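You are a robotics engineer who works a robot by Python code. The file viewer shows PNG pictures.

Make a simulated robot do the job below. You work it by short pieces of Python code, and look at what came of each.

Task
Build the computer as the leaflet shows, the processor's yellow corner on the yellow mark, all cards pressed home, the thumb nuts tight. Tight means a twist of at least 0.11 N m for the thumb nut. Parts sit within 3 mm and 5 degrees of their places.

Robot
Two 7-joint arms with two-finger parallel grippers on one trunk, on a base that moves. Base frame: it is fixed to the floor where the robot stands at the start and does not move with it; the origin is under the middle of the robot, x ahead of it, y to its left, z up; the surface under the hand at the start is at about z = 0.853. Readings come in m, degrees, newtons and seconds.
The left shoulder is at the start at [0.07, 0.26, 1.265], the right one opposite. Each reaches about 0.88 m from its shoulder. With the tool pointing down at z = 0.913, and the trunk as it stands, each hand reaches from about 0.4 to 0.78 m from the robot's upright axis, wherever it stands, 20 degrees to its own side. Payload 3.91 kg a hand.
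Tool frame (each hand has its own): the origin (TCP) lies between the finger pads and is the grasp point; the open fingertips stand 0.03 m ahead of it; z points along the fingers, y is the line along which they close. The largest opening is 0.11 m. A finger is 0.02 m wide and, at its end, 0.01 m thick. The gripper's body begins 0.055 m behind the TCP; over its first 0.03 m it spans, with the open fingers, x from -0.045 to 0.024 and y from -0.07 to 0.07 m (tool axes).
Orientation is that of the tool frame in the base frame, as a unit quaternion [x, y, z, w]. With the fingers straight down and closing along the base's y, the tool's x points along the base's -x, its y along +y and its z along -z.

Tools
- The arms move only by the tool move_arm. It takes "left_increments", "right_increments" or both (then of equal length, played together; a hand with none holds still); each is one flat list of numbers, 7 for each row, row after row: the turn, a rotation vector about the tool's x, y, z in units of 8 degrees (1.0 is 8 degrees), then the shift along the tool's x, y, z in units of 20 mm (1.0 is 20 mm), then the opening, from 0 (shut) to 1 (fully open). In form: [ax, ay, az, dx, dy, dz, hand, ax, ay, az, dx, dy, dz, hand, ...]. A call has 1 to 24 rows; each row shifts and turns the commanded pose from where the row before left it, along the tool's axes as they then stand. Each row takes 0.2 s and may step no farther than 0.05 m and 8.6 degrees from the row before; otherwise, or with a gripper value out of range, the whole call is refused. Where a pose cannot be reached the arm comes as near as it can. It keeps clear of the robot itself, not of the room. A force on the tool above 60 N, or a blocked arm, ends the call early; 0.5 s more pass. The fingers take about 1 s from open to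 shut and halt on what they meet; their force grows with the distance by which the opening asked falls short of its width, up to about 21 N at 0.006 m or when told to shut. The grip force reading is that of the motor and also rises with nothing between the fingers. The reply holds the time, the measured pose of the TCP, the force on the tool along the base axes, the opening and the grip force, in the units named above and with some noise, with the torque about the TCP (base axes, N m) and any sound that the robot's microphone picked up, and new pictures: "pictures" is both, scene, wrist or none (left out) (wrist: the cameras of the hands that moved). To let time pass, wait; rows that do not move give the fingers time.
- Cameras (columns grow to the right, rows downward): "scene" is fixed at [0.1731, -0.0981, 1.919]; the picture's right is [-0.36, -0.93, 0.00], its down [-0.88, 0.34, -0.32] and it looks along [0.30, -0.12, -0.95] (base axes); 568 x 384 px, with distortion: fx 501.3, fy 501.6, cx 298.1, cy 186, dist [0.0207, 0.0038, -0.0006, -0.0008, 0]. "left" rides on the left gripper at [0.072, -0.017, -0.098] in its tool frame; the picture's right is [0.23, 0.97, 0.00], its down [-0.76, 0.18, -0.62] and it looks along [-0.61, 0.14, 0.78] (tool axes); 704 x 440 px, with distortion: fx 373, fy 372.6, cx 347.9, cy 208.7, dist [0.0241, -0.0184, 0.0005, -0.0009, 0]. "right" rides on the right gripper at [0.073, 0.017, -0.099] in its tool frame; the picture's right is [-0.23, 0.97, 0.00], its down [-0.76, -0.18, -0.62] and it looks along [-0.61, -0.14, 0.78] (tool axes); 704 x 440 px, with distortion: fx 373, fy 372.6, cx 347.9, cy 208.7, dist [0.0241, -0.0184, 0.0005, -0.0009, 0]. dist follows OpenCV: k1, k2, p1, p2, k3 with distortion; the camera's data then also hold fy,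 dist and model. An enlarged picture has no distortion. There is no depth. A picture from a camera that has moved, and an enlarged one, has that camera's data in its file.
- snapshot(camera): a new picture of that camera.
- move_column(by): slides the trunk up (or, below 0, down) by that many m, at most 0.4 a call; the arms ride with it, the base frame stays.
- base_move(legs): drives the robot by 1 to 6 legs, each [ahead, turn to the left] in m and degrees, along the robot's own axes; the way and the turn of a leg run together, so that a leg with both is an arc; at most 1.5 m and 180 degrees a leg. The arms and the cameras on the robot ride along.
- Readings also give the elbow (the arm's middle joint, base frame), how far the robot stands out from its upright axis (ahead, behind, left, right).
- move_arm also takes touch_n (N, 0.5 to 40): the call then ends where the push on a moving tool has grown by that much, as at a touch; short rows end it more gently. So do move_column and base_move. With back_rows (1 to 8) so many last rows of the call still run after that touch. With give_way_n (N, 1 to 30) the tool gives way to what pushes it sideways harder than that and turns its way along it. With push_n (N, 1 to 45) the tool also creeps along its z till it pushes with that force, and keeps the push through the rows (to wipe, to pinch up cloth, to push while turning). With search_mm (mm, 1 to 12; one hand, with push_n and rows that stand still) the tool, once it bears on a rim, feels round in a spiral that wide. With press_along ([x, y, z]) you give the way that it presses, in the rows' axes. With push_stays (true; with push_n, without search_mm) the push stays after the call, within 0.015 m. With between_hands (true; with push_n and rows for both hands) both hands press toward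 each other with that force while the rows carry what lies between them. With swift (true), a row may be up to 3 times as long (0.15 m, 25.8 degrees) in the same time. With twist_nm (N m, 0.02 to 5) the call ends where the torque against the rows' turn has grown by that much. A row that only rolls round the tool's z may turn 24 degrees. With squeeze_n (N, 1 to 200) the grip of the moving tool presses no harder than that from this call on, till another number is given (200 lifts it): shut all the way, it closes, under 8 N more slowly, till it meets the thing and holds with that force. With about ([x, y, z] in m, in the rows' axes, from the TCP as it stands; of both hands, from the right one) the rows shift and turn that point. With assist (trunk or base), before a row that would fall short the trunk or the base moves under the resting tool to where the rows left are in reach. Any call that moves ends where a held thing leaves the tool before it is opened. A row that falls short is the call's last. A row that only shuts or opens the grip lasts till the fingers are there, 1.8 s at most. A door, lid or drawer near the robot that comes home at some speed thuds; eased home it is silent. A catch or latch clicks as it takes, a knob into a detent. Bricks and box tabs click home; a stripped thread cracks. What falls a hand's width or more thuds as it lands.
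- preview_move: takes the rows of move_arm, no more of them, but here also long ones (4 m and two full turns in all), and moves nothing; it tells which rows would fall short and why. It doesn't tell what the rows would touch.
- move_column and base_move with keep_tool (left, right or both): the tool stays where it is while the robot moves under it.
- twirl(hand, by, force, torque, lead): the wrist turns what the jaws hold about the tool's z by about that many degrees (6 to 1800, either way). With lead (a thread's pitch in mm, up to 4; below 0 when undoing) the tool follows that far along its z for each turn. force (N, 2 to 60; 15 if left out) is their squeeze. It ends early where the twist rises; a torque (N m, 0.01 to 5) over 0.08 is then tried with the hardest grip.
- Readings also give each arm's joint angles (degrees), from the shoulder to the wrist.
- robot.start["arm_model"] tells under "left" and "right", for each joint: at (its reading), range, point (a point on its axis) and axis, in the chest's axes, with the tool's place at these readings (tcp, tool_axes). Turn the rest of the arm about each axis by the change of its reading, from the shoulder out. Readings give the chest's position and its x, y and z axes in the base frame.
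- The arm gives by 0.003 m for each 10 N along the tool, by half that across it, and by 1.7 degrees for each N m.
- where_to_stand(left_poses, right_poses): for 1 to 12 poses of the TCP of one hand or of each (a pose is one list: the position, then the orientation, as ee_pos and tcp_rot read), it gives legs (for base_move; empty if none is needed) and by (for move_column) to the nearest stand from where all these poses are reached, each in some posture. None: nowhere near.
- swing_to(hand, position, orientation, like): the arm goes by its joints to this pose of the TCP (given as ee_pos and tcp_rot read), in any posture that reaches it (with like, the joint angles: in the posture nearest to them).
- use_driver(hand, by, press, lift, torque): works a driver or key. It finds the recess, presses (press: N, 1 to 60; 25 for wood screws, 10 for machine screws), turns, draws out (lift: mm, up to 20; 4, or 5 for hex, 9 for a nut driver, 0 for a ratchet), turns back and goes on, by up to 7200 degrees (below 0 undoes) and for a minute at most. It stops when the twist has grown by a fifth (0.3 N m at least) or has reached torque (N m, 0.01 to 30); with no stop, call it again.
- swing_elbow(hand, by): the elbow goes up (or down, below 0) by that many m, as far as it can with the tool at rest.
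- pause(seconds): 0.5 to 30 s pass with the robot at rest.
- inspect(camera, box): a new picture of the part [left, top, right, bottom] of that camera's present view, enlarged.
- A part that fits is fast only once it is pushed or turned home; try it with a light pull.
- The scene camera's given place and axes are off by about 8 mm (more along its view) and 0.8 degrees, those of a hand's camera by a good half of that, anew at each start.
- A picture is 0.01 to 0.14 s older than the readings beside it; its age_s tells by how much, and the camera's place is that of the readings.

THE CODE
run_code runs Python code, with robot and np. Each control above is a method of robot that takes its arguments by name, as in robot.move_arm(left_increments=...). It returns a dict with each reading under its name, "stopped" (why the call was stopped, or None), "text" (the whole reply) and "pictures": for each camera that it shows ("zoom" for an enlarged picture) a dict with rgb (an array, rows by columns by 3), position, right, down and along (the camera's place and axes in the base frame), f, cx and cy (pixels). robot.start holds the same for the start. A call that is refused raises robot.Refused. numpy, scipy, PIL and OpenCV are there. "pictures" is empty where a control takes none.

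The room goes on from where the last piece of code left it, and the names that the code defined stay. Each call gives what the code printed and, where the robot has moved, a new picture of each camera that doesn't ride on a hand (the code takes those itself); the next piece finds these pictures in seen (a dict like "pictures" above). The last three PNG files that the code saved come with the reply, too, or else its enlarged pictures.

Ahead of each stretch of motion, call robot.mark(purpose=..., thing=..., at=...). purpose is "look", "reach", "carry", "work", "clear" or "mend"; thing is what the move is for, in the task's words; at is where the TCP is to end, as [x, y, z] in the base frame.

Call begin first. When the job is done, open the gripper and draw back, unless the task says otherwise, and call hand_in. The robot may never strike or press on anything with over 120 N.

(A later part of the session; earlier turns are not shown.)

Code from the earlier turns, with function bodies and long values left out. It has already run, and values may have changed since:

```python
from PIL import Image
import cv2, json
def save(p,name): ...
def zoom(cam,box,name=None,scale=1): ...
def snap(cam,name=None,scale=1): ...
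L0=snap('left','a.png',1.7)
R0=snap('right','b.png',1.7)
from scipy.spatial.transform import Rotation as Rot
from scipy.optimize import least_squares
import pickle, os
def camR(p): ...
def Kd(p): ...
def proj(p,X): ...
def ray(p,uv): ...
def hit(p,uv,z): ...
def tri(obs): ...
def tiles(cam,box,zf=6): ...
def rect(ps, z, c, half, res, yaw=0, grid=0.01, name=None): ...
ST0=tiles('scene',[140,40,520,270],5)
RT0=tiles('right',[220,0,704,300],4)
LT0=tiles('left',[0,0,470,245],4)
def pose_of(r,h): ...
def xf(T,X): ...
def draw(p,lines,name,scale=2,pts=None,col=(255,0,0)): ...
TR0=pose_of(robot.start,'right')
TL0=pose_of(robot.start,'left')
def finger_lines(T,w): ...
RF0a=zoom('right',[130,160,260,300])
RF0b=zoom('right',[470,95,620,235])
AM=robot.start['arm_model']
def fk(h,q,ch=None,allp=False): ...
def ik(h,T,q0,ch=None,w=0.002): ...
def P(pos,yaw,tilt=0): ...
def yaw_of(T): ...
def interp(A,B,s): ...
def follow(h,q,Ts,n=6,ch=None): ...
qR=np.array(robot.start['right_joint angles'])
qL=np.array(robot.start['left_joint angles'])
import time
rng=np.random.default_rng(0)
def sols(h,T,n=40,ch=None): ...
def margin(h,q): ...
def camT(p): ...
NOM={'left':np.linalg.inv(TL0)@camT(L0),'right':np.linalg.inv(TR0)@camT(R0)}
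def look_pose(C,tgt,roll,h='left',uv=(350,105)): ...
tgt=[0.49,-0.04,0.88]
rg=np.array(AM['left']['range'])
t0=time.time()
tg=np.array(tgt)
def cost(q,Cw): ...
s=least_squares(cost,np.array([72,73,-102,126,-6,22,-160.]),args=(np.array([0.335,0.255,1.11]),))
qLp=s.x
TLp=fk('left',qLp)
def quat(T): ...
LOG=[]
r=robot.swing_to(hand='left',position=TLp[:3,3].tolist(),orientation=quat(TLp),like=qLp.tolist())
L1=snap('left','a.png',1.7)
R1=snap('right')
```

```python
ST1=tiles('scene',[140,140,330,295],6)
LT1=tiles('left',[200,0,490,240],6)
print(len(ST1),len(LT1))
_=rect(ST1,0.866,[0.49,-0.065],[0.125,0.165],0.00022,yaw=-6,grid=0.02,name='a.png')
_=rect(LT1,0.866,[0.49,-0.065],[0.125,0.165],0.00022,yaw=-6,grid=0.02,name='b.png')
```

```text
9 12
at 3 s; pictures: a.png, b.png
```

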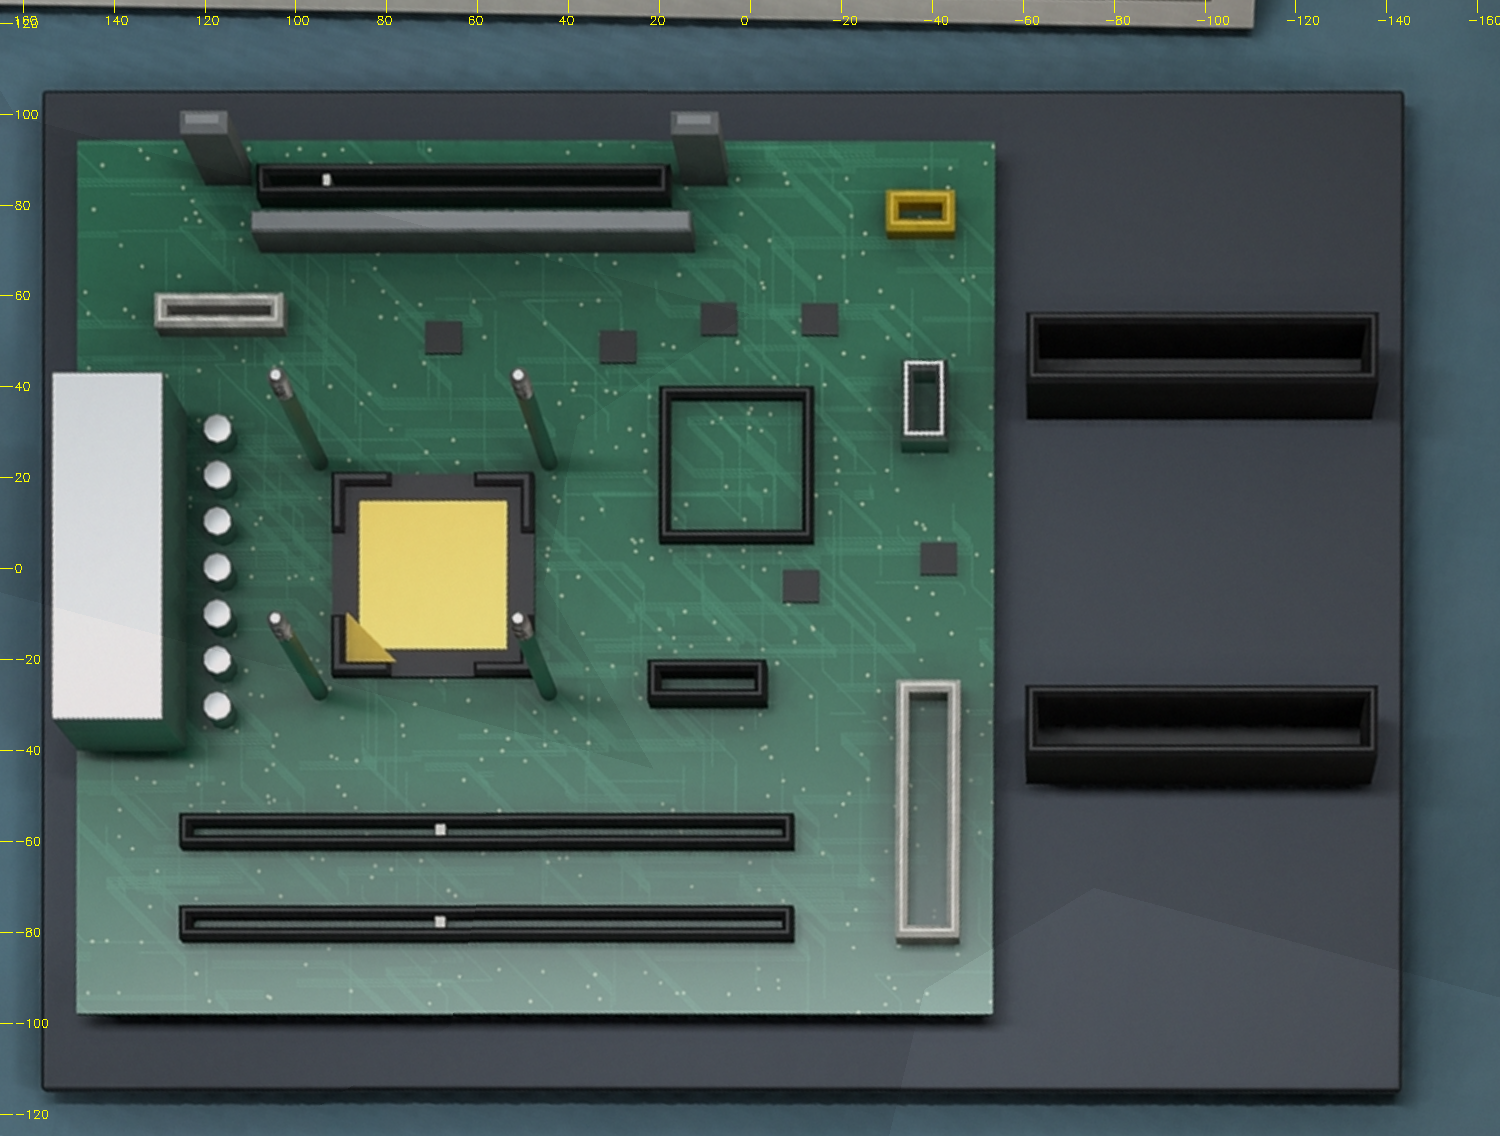

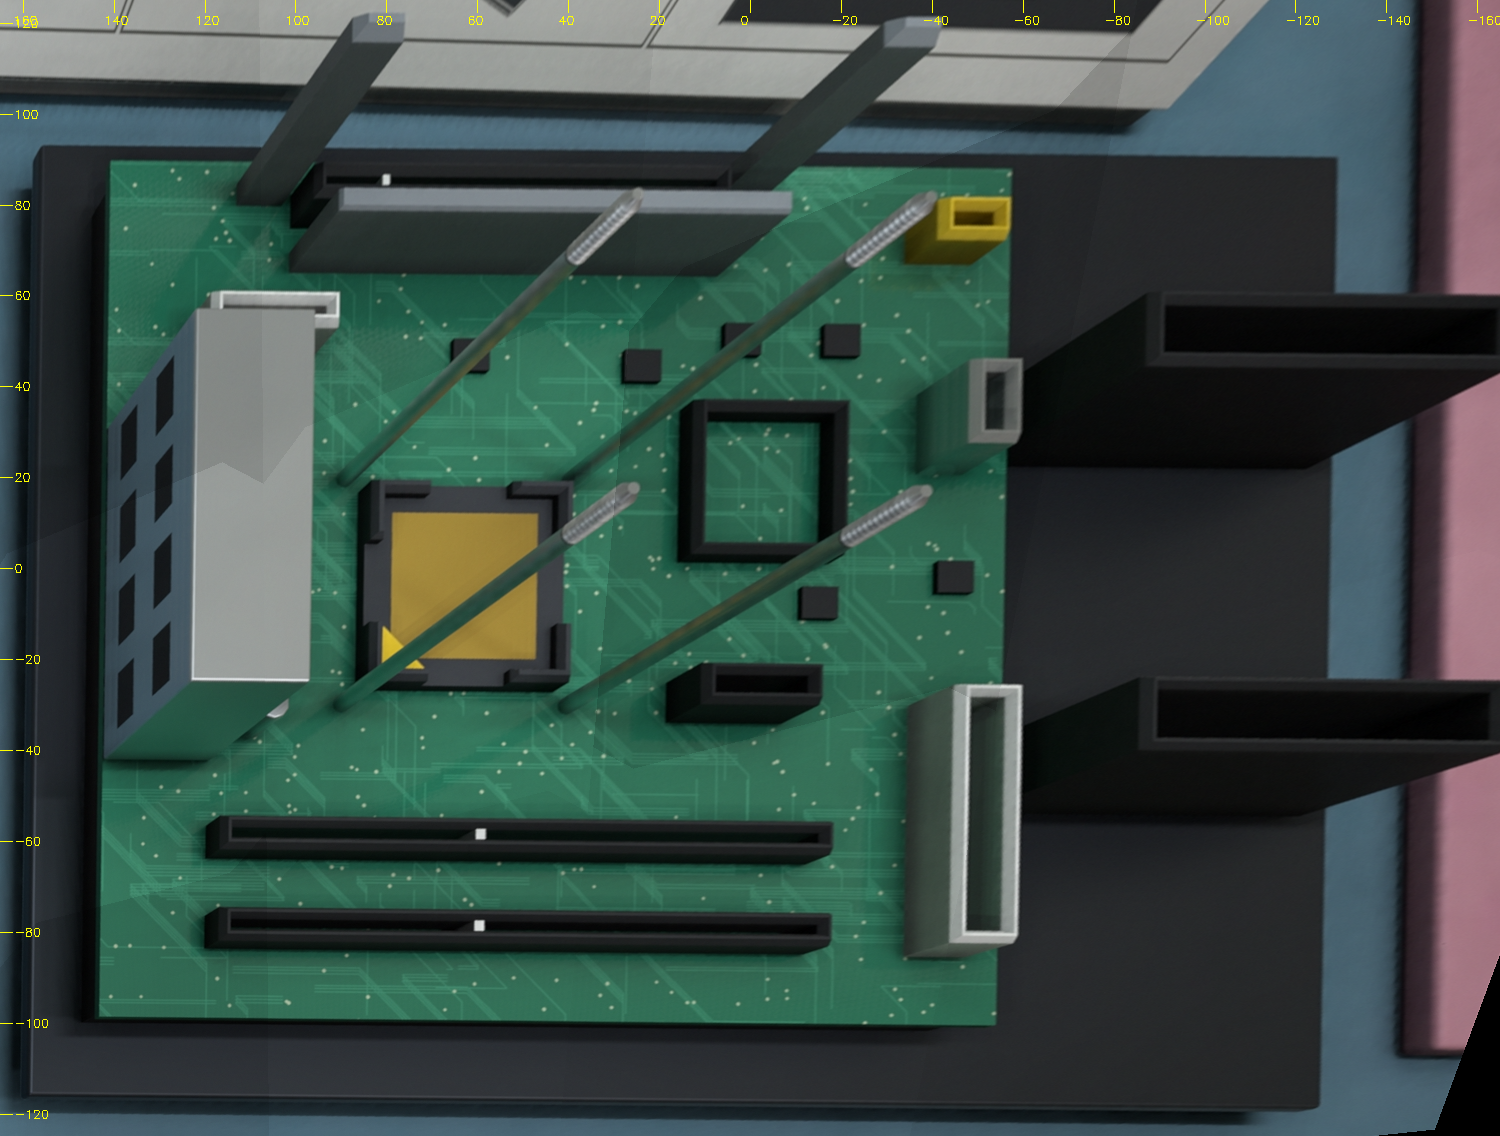

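```python
from scipy.spatial import cKDTree
from scipy import ndimage as ndi
def se3(v):
    T=np.eye(4); T[:3,:3]=Rot.from_rotvec(v[3:]).as_matrix(); T[:3,3]=v[:3]; return T
def unse3(T): return np.r_[T[:3,3],Rot.from_matrix(T[:3,:3]).as_rotvec()]
def withT(p,T):
    q=dict(p); q['position']=T[:3,3].copy(); q['right'],q['down'],q['along']=T[:3,0].copy(),T[:3,1].copy(),T[:3,2].copy(); return q
class V:
    def __init__(s,cam,ps,r=None,name=''):
        s.cam=cam; s.raw=ps if isinstance(ps,list) else [ps]; s.T0=camT(s.raw[0]); s.T=s.T0@DC[cam]; s.r=r; s.name=name; s.obs={}
    @property
    def ps(s): return [withT(p,s.T) for p in s.raw]
    def norm(s,X):
        Xc=(np.asarray(X,float)-s.T[:3,3])@s.T[:3,:3]; return Xc[...,:2]/Xc[...,2:]
    def ray(s,n):
        n=np.asarray(n,float); v=np.concatenate([n,np.ones(n.shape[:-1]+(1,))],-1)@s.T[:3,:3].T; return v/np.linalg.norm(v,axis=-1,keepdims=True)
    def hit(s,n,z):
        v=s.ray(n); return s.T[:3,3]+v*((z-s.T[2,3])/v[...,2])[...,None]
DC={'scene':np.eye(4),'left':np.eye(4),'right':np.eye(4)}
def px2w(uv,z,c,half,res,yaw):
    uv=np.asarray(uv,float); A=half[0]-uv[...,1]*res; B=half[1]-uv[...,0]*res; cs,sn=np.cos(np.radians(yaw)),np.sin(np.radians(yaw))
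    return np.stack([c[0]+cs*A-sn*B,c[1]+sn*A+cs*B,np.full_like(A,z)],-1)
def dots(v,z,c,yaw,half=(0.105,0.11),res=0.0001,name=None):
    im=rect(v.ps,z,c,half,res,yaw,grid=0).astype(np.float32)
    Rr=im[...,0]; g=cv2.GaussianBlur(Rr,(0,0),2.2); bg=cv2.medianBlur(im.astype(np.uint8),31).astype(np.float32)
    d=g-bg[...,0]
    green=(bg[...,1]-bg[...,0]>18)&(bg[...,1]-bg[...,2]>4)
    gm=cv2.GaussianBlur(im[...,1],(0,0),2.2)-bg[...,1]
    mx=(d==ndi.maximum_filter(d,13))&(d>16)&green
    out=[]; yy,xx=np.mgrid[-11:12,-11:12]; rr=np.hypot(xx,yy)
    for y,x in zip(*np.nonzero(mx)):
        if y<12 or x<12 or y>=d.shape[0]-12 or x>=d.shape[1]-12: continue
        w=d[y-11:y+12,x-11:x+12]; ring=w[(rr>9)&(rr<11.3)]
        if ring.max()>0.45*d[y,x] or ring.min()<-0.5*d[y,x]: continue
        ww=np.clip(w-0.45*d[y,x],0,None)*(rr<=9)
        out.append([x+(ww*xx).sum()/ww.sum(),y+(ww*yy).sum()/ww.sum()])
    out=np.array(out).reshape(-1,2)
    if name:
        o=im.astype(np.uint8).copy()
        for x,y in out: cv2.circle(o,(int(x),int(y)),14,(255,0,0),2)
        Image.fromarray(o[::2,::2]).save(name)
    return v.norm(px2w(out,z,c,half,res,yaw))
vS=V('scene',ST1+ST0,name='S'); vS1=V('scene',ST1); vL0=V('left',LT0,robot.start,'L0'); vL1=V('left',LT1,LOG[0],'L1'); vR0=V('right',RT0,robot.start,'R0')
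BC=[0.493,-0.02]
dS=dots(vS1,0.866,BC,-6,name='a.png'); dL0=dots(vL0,0.866,BC,-6,name='b.png'); dL1=dots(vL1,0.866,BC,-6)
print(len(dS),len(dL0),len(dL1))
def match2d(A,B,maxd=0.02,tol=0.0012):
    # A->B by voting on the shift, then homography ICP
    D=(B[None]-A[:,None]).reshape(-1,2); D=D[np.linalg.norm(D,axis=1)<maxd]
    t=cKDTree(D); n=np.array([len(x) for x in t.query_ball_point(D,tol)]); A2=A+D[n.argmax()]
    tb=cKDTree(B)
    for it,tl in enumerate([tol*1.3,tol*1.3,tol,tol,tol*0.7,tol*0.5,tol*0.35,tol*0.3]):
        d,j=tb.query(A2); k=d<tl
        if it<3: 
            M,_=cv2.estimateAffine2D(A[k]*1000,B[j[k]]*1000,method=cv2.RANSAC,ransacReprojThreshold=0.5); A2=(A*1000@M[:,:2].T+M[:,2])/1000
        else:
            H,_=cv2.findHomography(A[k]*1000,B[j[k]]*1000,cv2.RANSAC,0.3); A2=cv2.perspectiveTransform((A*1000)[None],H)[0]/1000
    d,j=tb.query(A2); k=d<tol*0.3
    return np.nonzero(k)[0],j[k],np.sqrt(np.mean(d[k]**2))
for a,va in ((dL0,vL0),(dL1,vL1)):
    i,j,e=match2d(va.hit(a,0.866)[:,:2],vS.hit(dS,0.866)[:,:2]); print(len(i),e)
    for ii,jj in zip(i,j): va.obs[('d',jj)]=a[ii]; vS.obs[('d',jj)]=dS[jj]
```

```text
335 333 277
309 6.625955694939566e-05
258 7.416395422856203e-05
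at 3 s; pictures: a.png, b.png
```

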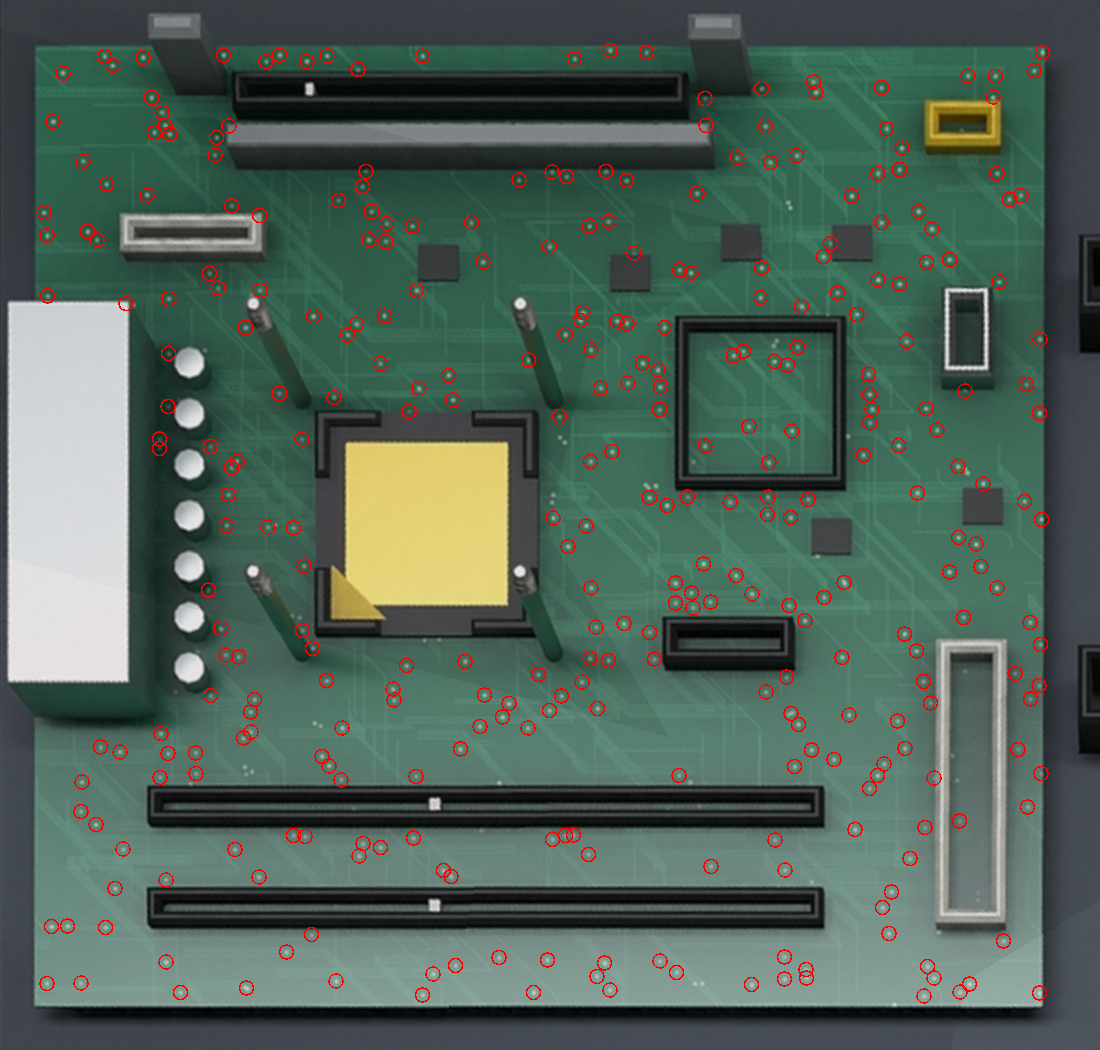

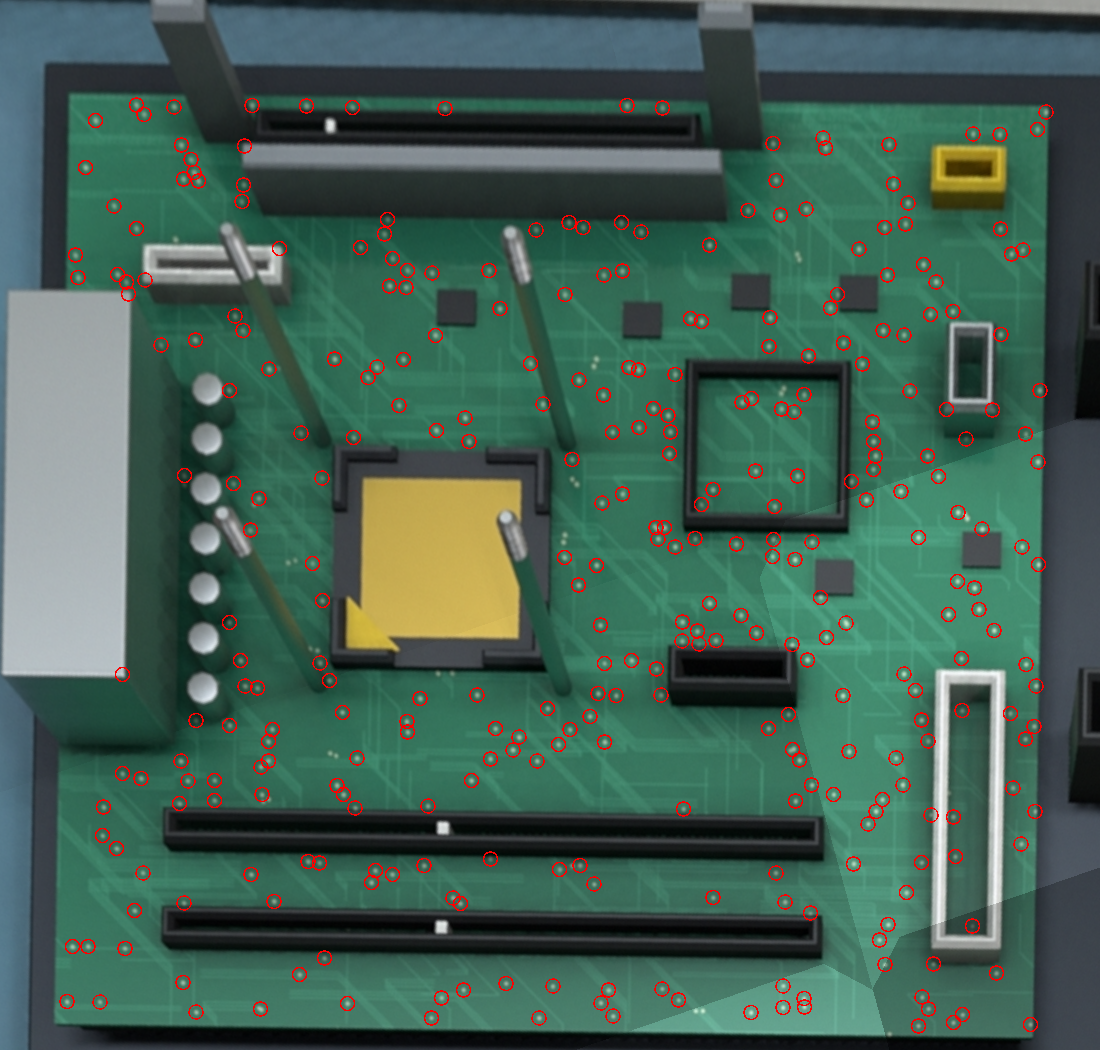

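```python
Tpre=P([0.460,-0.557,1.03],11.5)
for q0 in [(70,65,-85,100,-80,0,95),(85,60,-110,100,-65,10,95),(100,60,-130,100,-55,20,100)]:
    q,e=ik('right',Tpre,q0,w=0.01); print(np.round(q),e,fk('right',q,None,True)[1][3])
    pts=np.array([fk('right',qR+(q-qR)*s)[:3,3] for s in np.linspace(0,1,11)]); print(pts.min(0),pts.max(0))
q,e=ik('right',Tpre,(90,60,-115,100,-65,10,95),w=0.01); qPre=q
_=follow('right',q,[P([0.46,-0.555,0.89],12),P([0.46,-0.555,1.0],12),P([0.49,0.0,1.0],84),P([0.49,0.0,0.90],84),P([0.41,-0.35,0.89],84),P([0.66,-0.6,0.95],84),P([0.58,-0.02,0.92],84),P([0.58,-0.02,0.92],174),P([0.41,-0.02,0.92],84)])
```

```text
[ 113.   68. -117.   91.  -84.    8.  100.] 0.00428196399907617 [ 0.2289 -0.6006  1.3164]
[ 0.32   -0.5835  0.9835] [ 0.46   -0.5249  1.1453]
[ 113.   68. -117.   91.  -84.    8.  100.] 0.0016018686124014026 [ 0.2289 -0.6006  1.3164]
[ 0.32   -0.5835  0.9835] [ 0.46   -0.5249  1.1453]
[ 122.   66. -132.   93.  -77.   12.  102.] 0.0007617272960701177 [ 0.23   -0.5955  1.3408]
[ 0.3182 -0.5738  0.9714] [ 0.46   -0.514   1.1453]
[ 0.46  -0.555  0.89 ] 12 [  94.   65. -121.   86.  -63.    3.  100.] 0.0 [ 0.253  -0.5923  1.2619]
[ 0.46  -0.555  1.   ] 12 [ 109.   68. -118.   92.  -79.    7.  100.] 0.0 [ 0.232  -0.6006  1.3055]
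[0.49 0.   1.  ] 84 [ 102.   -1. -108.   92.  -72.   11.   99.] 0.0 [ 0.4415 -0.2228  1.3323]
[0.49 0.   0.9 ] 84 [  91.   -3. -115.   86.  -66.    3.   95.] 0.0 [ 0.4461 -0.2105  1.2617]
[ 0.41 -0.35  0.89] 84 [  96.   50. -126.  119.  -60.  -11.   71.] 0.0 [ 0.3308 -0.5353  1.2751]
[ 0.66 -0.6   0.95] 84 [  88.   30. -147.   18.  -52.   50.   17.] 21.6 [ 0.4052 -0.4338  1.2285]
[ 0.58 -0.02  0.92] 84 [  92.   -5. -115.   63.  -68.   13.   76.] 0.0 [ 0.4446 -0.1999  1.2633]
[ 0.58 -0.02  0.92] 174 [ 100.   -9. -135.   69.  -48.   24.   -0.] 0.0 [ 0.438  -0.1785  1.3085]
[ 0.41 -0.02  0.92] 84 [  95.   -0. -114.  108.  -65.   -2.  113.] 0.0 [ 0.4476 -0.229   1.2852]
at 3 s; pictures: none, as the robot has not moved
```

```python
Tpre=P([0.460,-0.557,1.015],11.5)
q,e=ik('right',Tpre,(115,67,-124,92,-78,9,101),w=0.01)
robot.mark(purpose='reach',thing='processor',at=[0.460,-0.557,0.887])
r=robot.swing_to(hand='right',position=Tpre[:3,3].tolist(),orientation=quat(Tpre),like=q.tolist()); LOG.append(r); CMD=Tpre.copy()
print(r['text'])
R1=snap('right','a.png',1.7)
print(camT(R1)@np.linalg.inv(NOM['right'])); print(Tpre)
vR1=V('right',tiles('right',[150,0,704,310],3.5),r,'R1')
```

```text
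time_s: 7.9
left_ee_pos: [0.3855, 0.1884, 1.0212]
left_tcp_rot: [-0.466, 0.632, -0.585, -0.201]
left_wrist_force: [-0.1, 0.1, -0.6]
left_torque: [0.02, 0.0, -0.04]
left_gripper_width: 0.1097
left_grasp_force: 0.1
left_joint angles: [60.8, 73.0, -100.0, 132.1, 2.8, 9.1, -159.8]
left_elbow: [0.1889, 0.6132, 1.1908]
right_ee_pos: [0.4593, -0.5578, 1.0141]
right_tcp_rot: [-0.097, 0.995, 0.002, 0.002]
right_wrist_force: [-0.8, 0.8, 0.2]
right_torque: [-0.03, 0.02, 0.0]
right_gripper_width: 0.1102
right_grasp_force: 0.1
right_joint angles: [114.7, 67.6, -123.0, 91.9, -79.6, 9.0, 101.2]
right_elbow: [0.2316, -0.5987, 1.3189]
trunk travel left (down, up): [-0.775, 0.165]
robot x, y, heading: [-0.0045, -0.0003, -0.2]
stands out: [0.51, 0.284, 0.683, 0.673]
chest position: [-0.0011, 0.0005, 1.2624]
chest axes: [[1.0, 0.0, 0.0002], [0.0, 1.0, 0.0003], [-0.0002, -0.0003, 1.0]]
[[-0.9812 -0.1928  0.0031  0.4593]
 [-0.1928  0.9812  0.0046 -0.5567]
 [-0.0039  0.0039 -1.      1.014 ]
 [ 0.      0.      0.      1.    ]]
[[-0.9799 -0.1994  0.      0.46  ]
 [-0.1994  0.9799  0.     -0.557 ]
 [ 0.      0.     -1.      1.015 ]
 [ 0.      0.      0.      1.    ]]
at 8 s; pictures: scene, a.png
```

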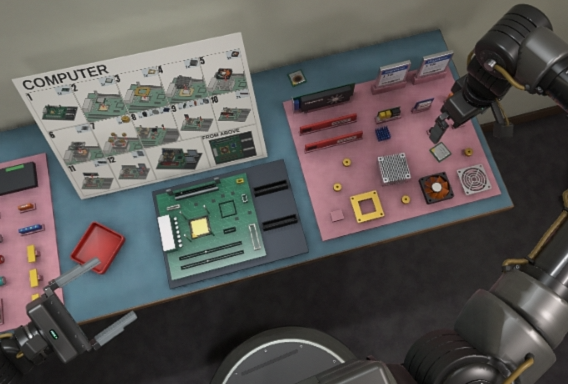

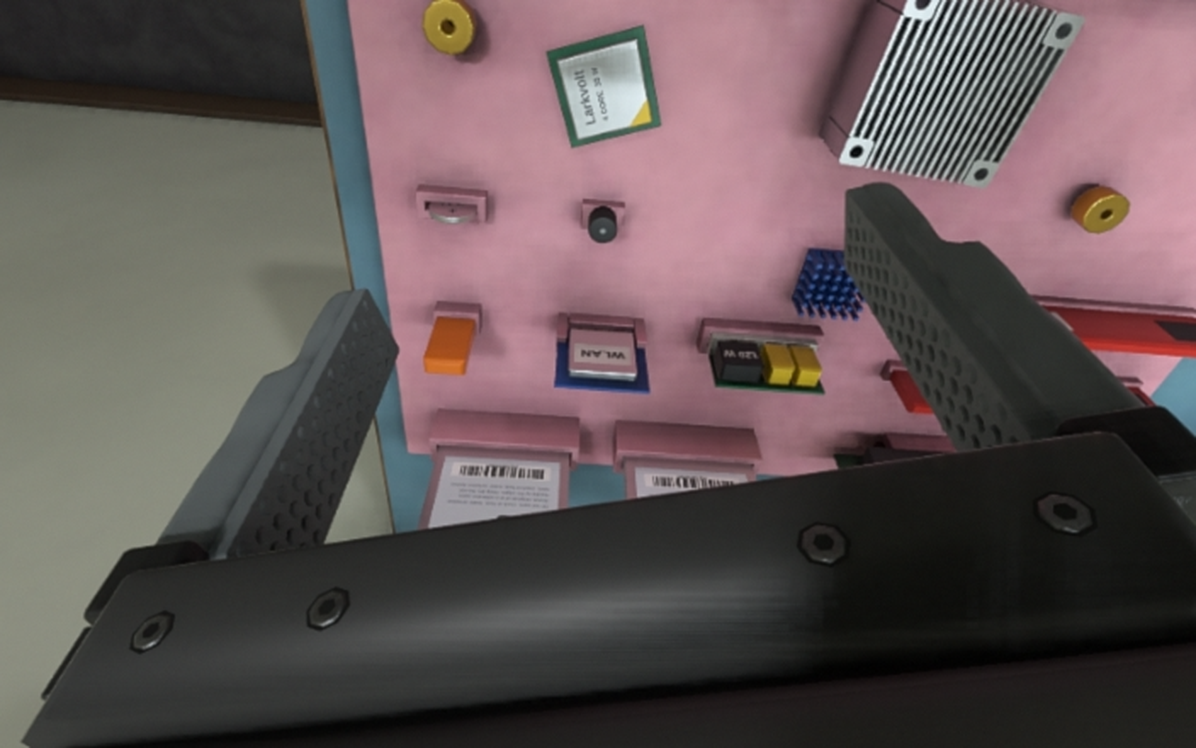

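```python
def gray(im): return cv2.cvtColor(im,cv2.COLOR_RGB2GRAY).astype(np.float32)
def gmag(im,s=1.5):
    im=cv2.GaussianBlur(np.sqrt(im.astype(np.float32)),(0,0),s)
    gx=cv2.Sobel(im,cv2.CV_32F,1,0); gy=cv2.Sobel(im,cv2.CV_32F,0,1)
    return np.sqrt(np.sqrt((gx**2+gy**2).sum(2)))
def patch_match(va,vb,X,h=0.005,srch=0.012,res=0.00012,Xb=None):
    A=rect(va.ps,X[2],X,(h,h),res,grid=0); Xb=X if Xb is None else Xb; H=h+srch
    B=rect(vb.ps,X[2],Xb,(H,H),res,grid=0)
    if (A.sum(2)==0).mean()>0.01: return None
    m=(cv2.matchTemplate(gmag(B),gmag(A),cv2.TM_CCOEFF_NORMED)+cv2.matchTemplate(gray(B),gray(A),cv2.TM_CCOEFF_NORMED))/2
    m[~np.isfinite(m)]=0
    y,x=np.unravel_index(m.argmax(),m.shape)
    if min(x,y)==0 or y>=m.shape[0]-1 or x>=m.shape[1]-1: return None
    dx=(m[y,x-1]-m[y,x+1])/(2*(m[y,x-1]-2*m[y,x]+m[y,x+1])); dy=(m[y-1,x]-m[y+1,x])/(2*(m[y-1,x]-2*m[y,x]+m[y+1,x]))
    W=px2w([x+dx+h/res,y+dy+h/res],X[2],Xb,(H,H),res,0)
    return vb.norm(W),m[y,x]
FE={'cpu':((1322,562),0.861,0.012),'hub':((1233,708),0.872,0.012),'gr':((1404,735),0.868,0.009),
'h1':((1053,493),0.887,.004),'h2':((1155,513),0.887,.004),'h3':((1033,596),0.887,.004),'h4':((1135,615),0.887,.004),
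'f1':((860,622),0.868,.0045),'f2':((962,633),0.868,.0045),'f3':((850,723),0.868,.0045),'f4':((951,734),0.868,.0045),
'n1':((904,452),0.866,.005),'n2':((818,548),0.866,.005),'n3':((1079,711),0.866,.005),
'a1':((1188,652),0.872,.004),'a2':((1288,663),0.872,.004),'a3':((1178,754),0.872,.004),'a4':((1279,765),0.872,.004),
'g1':((1360,679),0.868,.0045),'g2':((1461,690),0.868,.0045),'g3':((1349,781),0.868,.0045),'g4':((1450,791),0.868,.0045),
'bz':((1338,447),0.878,.003),'m2':((1485,839),0.857,.005),'m1':((665,753),0.857,.005)}
vS0=V('scene',ST0)
for k,(uv,z,h) in FE.items():
    n=vS0.norm(px2w(uv,0.856,[0.5,-0.3],(0.25,0.4),0.0005,0)); X=vS0.hit(n,z); vS.obs[('m',k)]=n
    s=k+' '
    for v in (vR0,vR1,vL0):
        o=patch_match(vS0,v,X,h,0.009,Xb=X+[-0.007,0.002,0])
        if o and o[1]>0.55: v.obs[('m',k)]=o[0]; s+=f' {v.name} {o[1]:.2f} {np.round((v.hit(o[0],z)-X)[:2]*1000,1)}'
    print(s)
```

```text
cpu  R0 0.89 [-9.3  7.2] R1 0.66 [-10.6   9. ]
hub  R0 0.89 [-7.8  7.1]
gr  R0 0.87 [-9.   8.2]
h1  R0 0.96 [-7.8  3.7] R1 0.93 [-8.6  3.8]
h2  R0 0.96 [-8.5  4.6] R1 0.95 [-9.3  5.1]
h3  R0 0.96 [-7.   4.2] R1 0.89 [-7.3  4.2]
h4  R0 0.96 [-7.7  5. ]
f1  R0 0.88 [-5.6  3.8] L0 0.84 [-11.5  10.2]
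f2  R0 0.94 [-6.3  4.5]
f3  L0 0.94 [-9.6 10.7]
f4 
n1  R1 0.79 [-6.4  9.2] L0 0.85 [-13.4   7.7]
n2  R0 0.88 [-4.4  7.1] L0 0.85 [-11.3   7.1]
n3  R0 0.94 [-6.3  8.4]
a1  R0 0.95 [-7.7  6.7]
a2  R0 0.95 [-8.4  7.4]
a3 
a4 
g1  R0 0.94 [-9.   7.5]
g2  R0 0.91 [-9.7  8.4]
g3  R0 0.96 [-8.3  8. ]
g4  R0 0.92 [-9.   8.9]
bz  R0 0.96 [-10.8   5.3] R1 0.93 [-12.1   6.5]
m2  R0 0.80 [-14.    3.3]
m1  L0 0.90 [-8.   7.7]
at 8 s; pictures: none, as the robot has not moved
```

```python
VIEWS=[vS,vL0,vL1,vR0,vR1]
ZB=0.866
EXTRA=[]
def tri_all(views,Ts,zb):
    keys=sorted({k for v in views for k in v.obs},key=str); idx={k:i for i,k in enumerate(keys)}
    return keys,idx
def bundle(views,sp=0.0007,sr=0.12,verbose=True):
    global ZB,PTS
    cnt={}
    for v in views:
        for k in v.obs: cnt[k]=cnt.get(k,0)+1
    keys=[k for k in cnt if cnt[k]>1]; idx={k:i for i,k in enumerate(keys)}
    isd=np.array([k[0]=='d' for k in keys])
    O=[]
    for v in views:
        ks=[k for k in v.obs if k in idx]; n=np.array([v.obs[k] for k in ks]).reshape(-1,2)
        d=np.c_[n,np.ones(len(n))]; O.append((np.array([idx[k] for k in ks],int),d/np.linalg.norm(d,axis=1,keepdims=True),ks))
    cams=['scene','left','right']; hv=[i for i,v in enumerate(views) if v.cam!='scene']
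    pri={'scene':(0.007,0.6),'left':(0.004,0.35),'right':(0.004,0.35)}
    def poses(x):
        D={c:se3(x[6*i:6*i+6]) for i,c in enumerate(cams)}; Ts=[v.T0@D[v.cam] for v in views]
        for j,i in enumerate(hv): Ts[i]=Ts[i]@se3(x[19+6*j:25+6*j])
        return D,Ts
    def pts(Ts,zb):
        A=np.zeros((len(keys),3,3)); b=np.zeros((len(keys),3)); Ms=[]
        for (ii,d,_),T,v in zip(O,Ts,views):
            w=d@T[:3,:3].T; M=np.eye(3)-w[:,:,None]*w[:,None,:]; Ms.append(M); A[ii]+=M; b[ii]+=M@T[:3,3]
        A[isd,2,2]+=1e4; b[isd,2]+=1e4*zb
        return np.linalg.solve(A,b[...,None])[...,0],Ms
    def f(x):
        D,Ts=poses(x); X,Ms=pts(Ts,x[18]); res=[]
        for (ii,d,_),T,M in zip(O,Ts,Ms):
            e=np.einsum('nij,nj->ni',M,X[ii]-T[:3,3]); e=e/np.where(isd[ii],0.00012,0.00008)[:,None]
            nr=np.linalg.norm(e,axis=1,keepdims=True)+1e-9; res.append((e*np.sqrt(4*np.log1p(nr**2/4))/nr).ravel())
        for i,c in enumerate(cams): res+= [x[6*i:6*i+3]/pri[c][0],np.degrees(x[6*i+3:6*i+6])/pri[c][1]]
        for j in range(len(hv)): res+= [x[19+6*j:22+6*j]/sp,np.degrees(x[22+6*j:25+6*j])/sr]
        for g in EXTRA: res.append(g(D,Ts,X,idx))
        return np.concatenate(res)
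    x0=np.r_[np.concatenate([unse3(DC[c]) for c in cams]),ZB,np.concatenate([unse3(np.linalg.inv(views[i].T0@DC[views[i].cam])@views[i].T) for i in hv])]
    s=least_squares(f,x0,x_scale=0.001,max_nfev=60); x=s.x; D,Ts=poses(x); DC.update(D); ZB=x[18]
    X,Ms=pts(Ts,ZB); PTS={k:X[i] for k,i in idx.items()}
    for v,T in zip(views,Ts): v.T=T
    if verbose:
        sd=np.sqrt(np.diag(np.linalg.inv(s.jac.T@s.jac)))
        for i,c in enumerate(cams): print(c,np.round(x[6*i:6*i+3]*1000,2),np.round(np.degrees(x[6*i+3:6*i+6]),2),'sd',np.round(sd[6*i:6*i+3]*1000,2),np.round(np.degrees(sd[6*i+3:6*i+6]),2))
        print('zb',ZB,sd[18])
        for j,i in enumerate(hv): print(' ',views[i].name,np.round(x[19+6*j:22+6*j]*1000,2),np.round(np.degrees(x[22+6*j:25+6*j]),3))
        for (ii,d,ks),T,M,v in zip(O,Ts,Ms,views):
            e=np.linalg.norm(np.einsum('nij,nj->ni',M,X[ii]-T[:3,3]),axis=1)*1000
            print(' ',v.name,len(e),'med',np.median(e).round(3),[(k[1],round(a,2)) for k,a in zip(ks,e) if a>0.25][:8])
bundle(VIEWS)
for k in FE:
    if ('m',k) in PTS: print(k,PTS[('m',k)])
def cal(p,cam): return withT(p,camT(p)@DC[cam])
draw(cal(RF0a,'right'),finger_lines(TR0,0.11),'a.png',1.3); draw(cal(RF0b,'right'),finger_lines(TR0,0.11),'b.png',1.3)
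```

```text
scene [-0.21  2.72 10.26] [-0.27  0.04  0.62] sd [1.96 2.46 3.92] [0.11 0.09 0.1 ]
left [-1.21  2.69 -7.55] [-0.11  0.26 -0.02] sd [1.38 0.97 2.39] [0.09 0.09 0.11]
right [-2.07 -1.26  1.94] [ 0.15  0.06 -0.32] sd [2.49 1.64 2.49] [0.16 0.18 0.13]
zb 0.866906721808159 0.001819418862939172
  L0 [ 0.09 -0.01 -0.39] [-0.013  0.031 -0.009]
  L1 [-0.12  0.09  0.16] [ 0.001 -0.     0.007]
  R0 [ 0.35 -0.57  0.4 ] [0.004 0.026 0.079]
  R1 [-0.41  0.53 -0.34] [ 0.013 -0.02  -0.117]
  S 334 med 0.026 [('m2', np.float64(3.24))]
  L0 314 med 0.025 []
  L1 258 med 0.025 []
  R0 19 med 0.017 [('m2', np.float64(3.24))]
  R1 6 med 0.028 []
cpu [ 0.457  -0.5529  0.8577]
hub [ 0.3837 -0.5047  0.8675]
gr [ 0.3706 -0.5903  0.8625]
h1 [ 0.4856 -0.4137  0.8809]
h2 [ 0.4754 -0.4627  0.881 ]
h3 [ 0.4361 -0.4036  0.8809]
h4 [ 0.4264 -0.4527  0.8808]
f1 [ 0.4289 -0.3241  0.8627]
f2 [ 0.423  -0.3741  0.8626]
f3 [ 0.3795 -0.3187  0.8628]
n1 [ 0.511  -0.3457  0.866 ]
n2 [ 0.4646 -0.3032  0.866 ]
n3 [ 0.3835 -0.4301  0.8656]
a1 [ 0.4112 -0.4828  0.8679]
a2 [ 0.4053 -0.5315  0.868 ]
g1 [ 0.3982 -0.5689  0.8626]
g2 [ 0.3923 -0.6182  0.8628]
g3 [ 0.3483 -0.5632  0.8623]
g4 [ 0.3428 -0.6125  0.8625]
bz [ 0.5093 -0.5554  0.871 ]
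m2 [ 0.3213 -0.6496  0.8245]
m1 [ 0.3678 -0.2292  0.8513]
at 8 s; pictures: a.png, b.png
```

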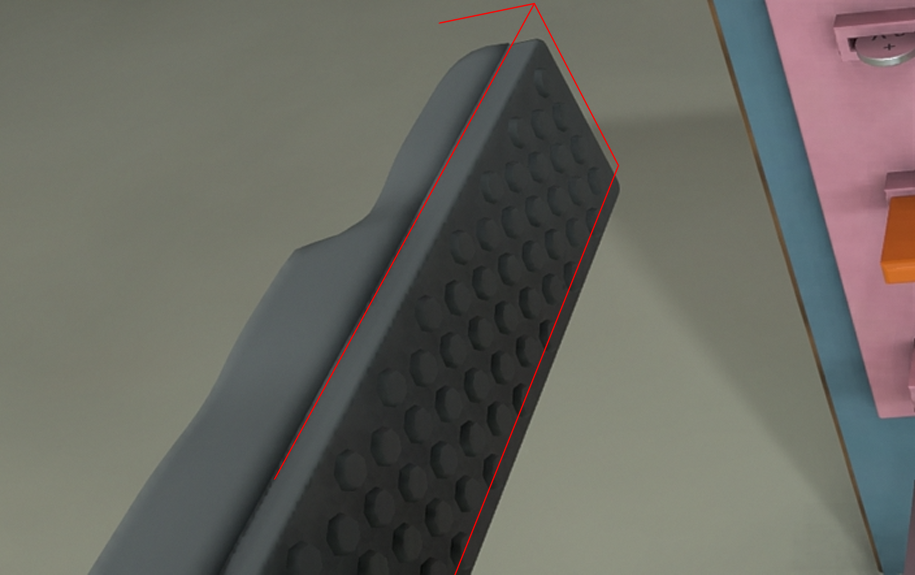

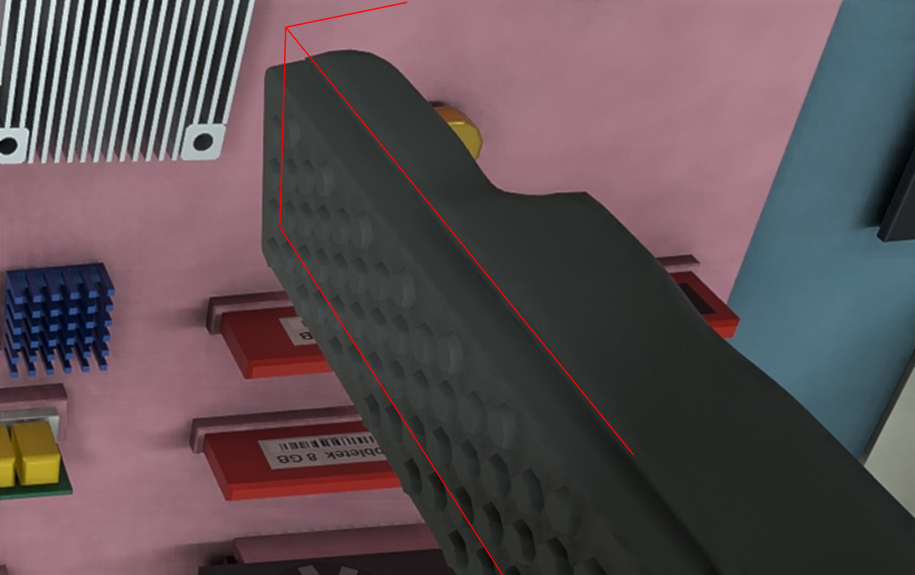

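```python
for v in VIEWS: v.obs.pop(('m','m2'),None)
def nrm(p,uv):
    uv=np.asarray(uv,float); return np.stack([(uv[...,0]-p['cx'])/p['f'],(uv[...,1]-p['cy'])/p['f']],-1)
def refine_edge(p,a,b,w=5,n=14):
    a=np.array(a,float); b=np.array(b,float); t=(b-a)/np.linalg.norm(b-a); nn=np.array([-t[1],t[0]])
    im=cv2.GaussianBlur(np.sqrt(p['rgb'].astype(np.float32)),(0,0),0.8); out=[]
    ss=np.arange(-w,w+.01,0.25)
    for s in np.linspace(0.08,0.92,n):
        c=a+(b-a)*s; G=c+ss[:,None,None]*nn+np.arange(-4,5)[None,:,None]*t
        v=cv2.remap(im,G[...,0].astype(np.float32),G[...,1].astype(np.float32),cv2.INTER_LINEAR).mean(1)
        g=np.linalg.norm(np.gradient(ndi.gaussian_filter1d(v,2,axis=0),axis=0),axis=1); out.append(c+ss[g.argmax()]*nn)
    out=np.array(out); vx,vy,x0,y0=cv2.fitLine(out.astype(np.float32),cv2.DIST_HUBER,0.5,0.01,0.01).ravel()
    d=np.array([vx,vy]); o=np.array([x0,y0]); return np.array([o+d*((a-o)@d),o+d*((b-o)@d)])
FL=[(RF0a,(415,35),(205,440),-1,'near'),(RF0a,(419,34),(475,141),-1,'tip'),(RF0a,(476,150),(362,441),-1,'far'),
    (RF0b,(204,55),(201.5,187),1,'tip'),(RF0b,(205,200),(348,435),1,'far'),(RF0b,(206,58),(500,432),1,'near')]
FLn=[]; ims={id(RF0a):np.clip((RF0a['rgb']/255.)**0.6*300,0,255).astype(np.uint8),id(RF0b):np.clip(RF0b['rgb']*3.,0,255).astype(np.uint8)}
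for k in ims: ims[k]=cv2.resize(ims[k],None,fx=2,fy=2,interpolation=cv2.INTER_CUBIC)
for p,a,b,s,kind in FL:
    e=refine_edge(p,a,b,4); FLn.append((nrm(p,e),s,kind)); print(e.round(1).tolist())
    for q in e: cv2.drawMarker(ims[id(p)],tuple(int(x) for x in (q*2+0.5)),(255,0,0),cv2.MARKER_CROSS,14,1)
Image.fromarray(ims[id(RF0a)]).save('a.png'); Image.fromarray(ims[id(RF0b)]).save('b.png')
def finger_res(D,w=0.11):
    C=NOM['right']@D['right']; out=[]
    for n,s,kind in FLn:
        d=np.c_[n,np.ones(2)]@C[:3,:3].T; X=C[:3,3]+d*((s*w/2-C[1,3])/d[:,1])[:,None]; out.append(X)
    return out
for (n,s,k),X in zip(FLn,finger_res(DC)): print(s,k,(X*1000).round(1).tolist())
```

```text
[[412.4, 33.7], [202.2, 438.5]]
[[419.6, 33.7], [475.9, 140.5]]
[[475.0, 149.6], [361.8, 440.9]]
[[202.9, 55.0], [200.8, 187.0]]
[[203.5, 200.9], [347.7, 435.2]]
[[209.4, 55.4], [497.7, 433.8]]
-1 near [[7.4, -55.0, 26.8], [7.2, -55.0, -35.3]]
-1 tip [[6.3, -55.0, 28.3], [-11.2, -55.0, 28.4]]
-1 far [[-11.7, -55.0, 27.1], [-11.7, -55.0, -21.1]]
1 tip [[3.3, 55.0, 35.5], [-15.0, 55.0, 35.2]]
1 far [[-16.3, 55.0, 34.0], [-15.8, 55.0, -11.3]]
1 near [[4.3, 55.0, 33.1], [4.7, 55.0, -33.3]]
at 8 s; pictures: a.png, b.png
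```

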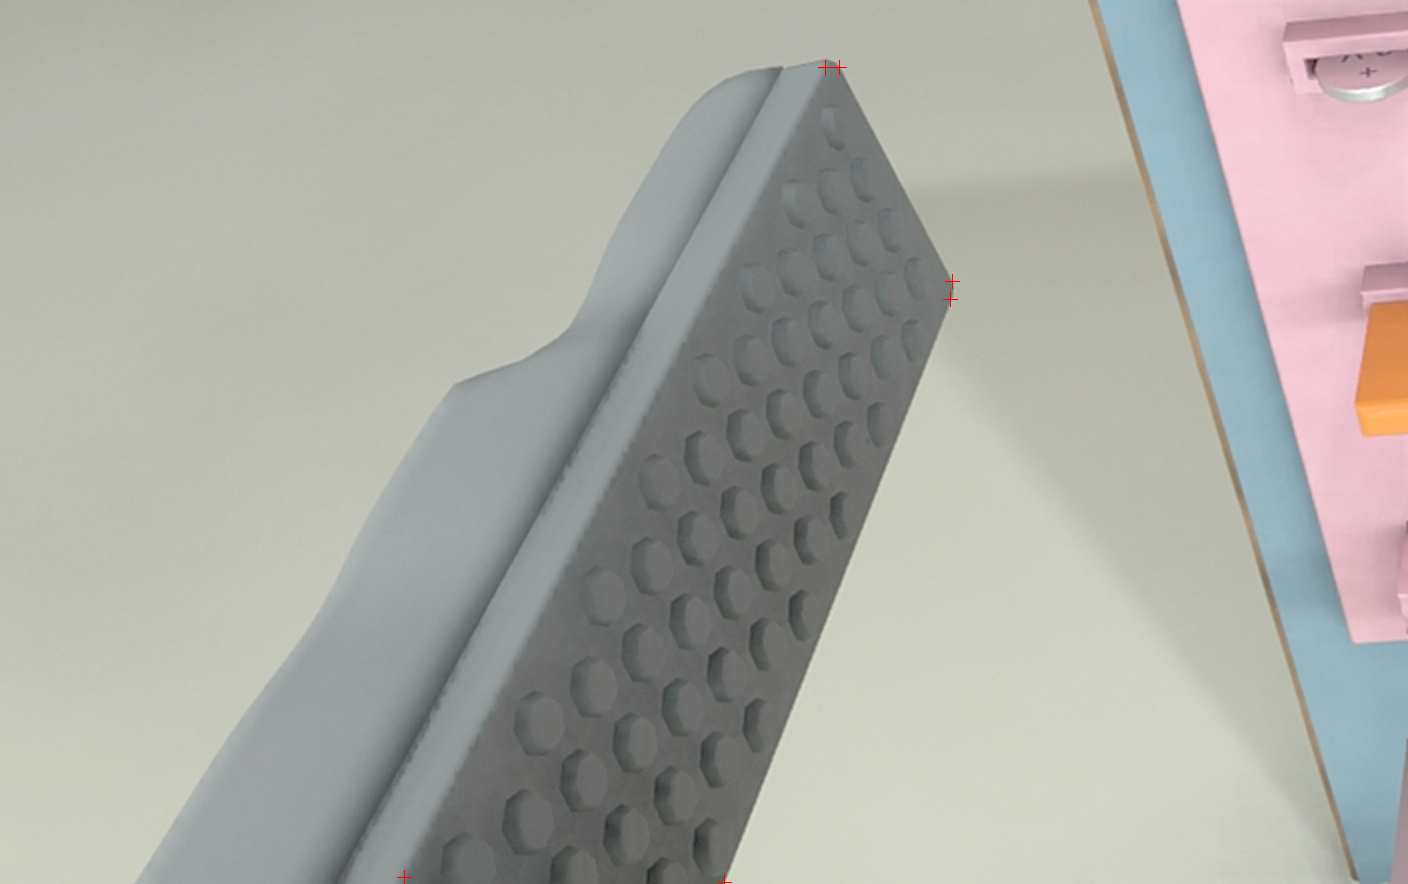

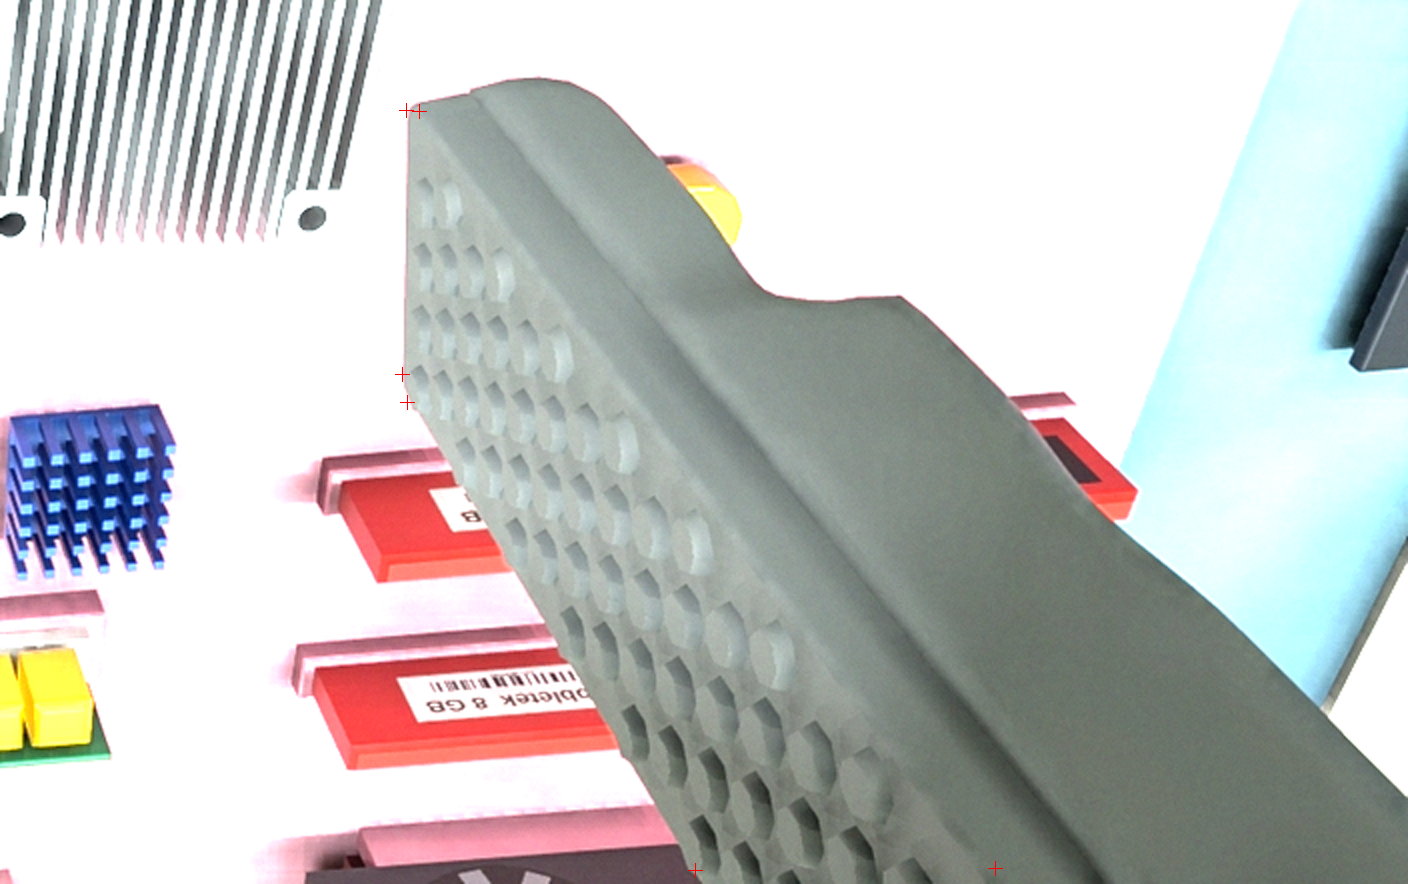

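```python
def fing_extra(D,Ts,X,idx):
    F=finger_res(D,0.111)
    return np.array([(F[0][:,0].mean()+F[2][:,0].mean())/2/0.0003,(F[4][:,0].mean()+F[5][:,0].mean())/2/0.0003,(F[1][:,2].mean()-F[3][:,2].mean())/0.0006,((F[1][:,2].mean()+F[3][:,2].mean())/2-0.030)/0.0015])
EXTRA[:]=[fing_extra]
bundle(VIEWS)
for (n,s,k),X in zip(FLn,finger_res(DC,0.111)): print(s,k,(X*1000).round(1).tolist())
for k in ['cpu','h1','h2','h3','h4','m1','n1','n2','f1']: print(k,PTS[('m',k)])
c=PTS[('m','cpu')]
def views_rect(vs,z,c,half,res,yaw,name,grid=0.01,gain=None):
    ims=[]
    for v in vs:
        rect(v.ps,z,c,half,res,yaw,grid=grid,name='tmp_.png'); im=np.array(Image.open('tmp_.png'))
        if gain: im=np.clip(255*(im/255.)**gain*1.1,0,255).astype(np.uint8)
        ims.append(im)
    os.remove('tmp_.png'); Image.fromarray(np.hstack(ims)).save(name)
views_rect([vS,vR0,vR1],c[2],c,(0.025,0.025),0.0001,11.5,'a.png',0.005)
print(robot.preview_move(right_increments=[0,0,5,1,0,0,1])['text'])
```

```text
scene [0.23 5.45 7.99] [-0.28  0.06  0.72] sd [1.75 1.89 2.14] [0.11 0.09 0.08]
left [  0.41   1.69 -10.69] [-0.09  0.27  0.05] sd [0.83 0.75 1.46] [0.09 0.09 0.1 ]
right [-1.54 -3.38 -2.27] [ 0.18  0.03 -0.21] sd [0.49 0.79 0.85] [0.16 0.17 0.1 ]
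zb 0.8693018328792893 0.0009309123945078498
  L0 [ 0.09 -0.1  -0.62] [-0.029 -0.024 -0.002]
  L1 [-0.07  0.15  0.3 ] [0.019 0.055 0.008]
  R0 [ 0.18 -0.44  0.5 ] [-0.004 -0.002  0.059]
  R1 [-0.13  0.62 -0.29] [ 0.     0.004 -0.119]
  S 333 med 0.026 []
  L0 314 med 0.024 []
  L1 258 med 0.025 []
  R0 18 med 0.015 []
  R1 6 med 0.029 []
-1 near [[9.7, -55.5, 28.4], [9.6, -55.5, -35.4]]
-1 tip [[8.6, -55.5, 30.1], [-9.3, -55.5, 30.1]]
-1 far [[-9.9, -55.5, 28.7], [-9.9, -55.5, -20.9]]
1 tip [[9.0, 55.5, 30.3], [-8.9, 55.5, 30.2]]
1 far [[-10.3, 55.5, 29.0], [-9.8, 55.5, -15.2]]
1 near [[10.0, 55.5, 28.0], [10.2, 55.5, -36.8]]
cpu [ 0.4527 -0.5518  0.8599]
h1 [ 0.4815 -0.4128  0.8833]
h2 [ 0.4712 -0.4617  0.8833]
h3 [ 0.4321 -0.4026  0.8832]
h4 [ 0.4223 -0.4516  0.8831]
m1 [ 0.3642 -0.2282  0.8537]
n1 [ 0.507  -0.3449  0.8684]
n2 [ 0.4607 -0.3024  0.8684]
f1 [ 0.425  -0.3232  0.8651]
every row is in reach
at 8 s; pictures: scene, a.png
```

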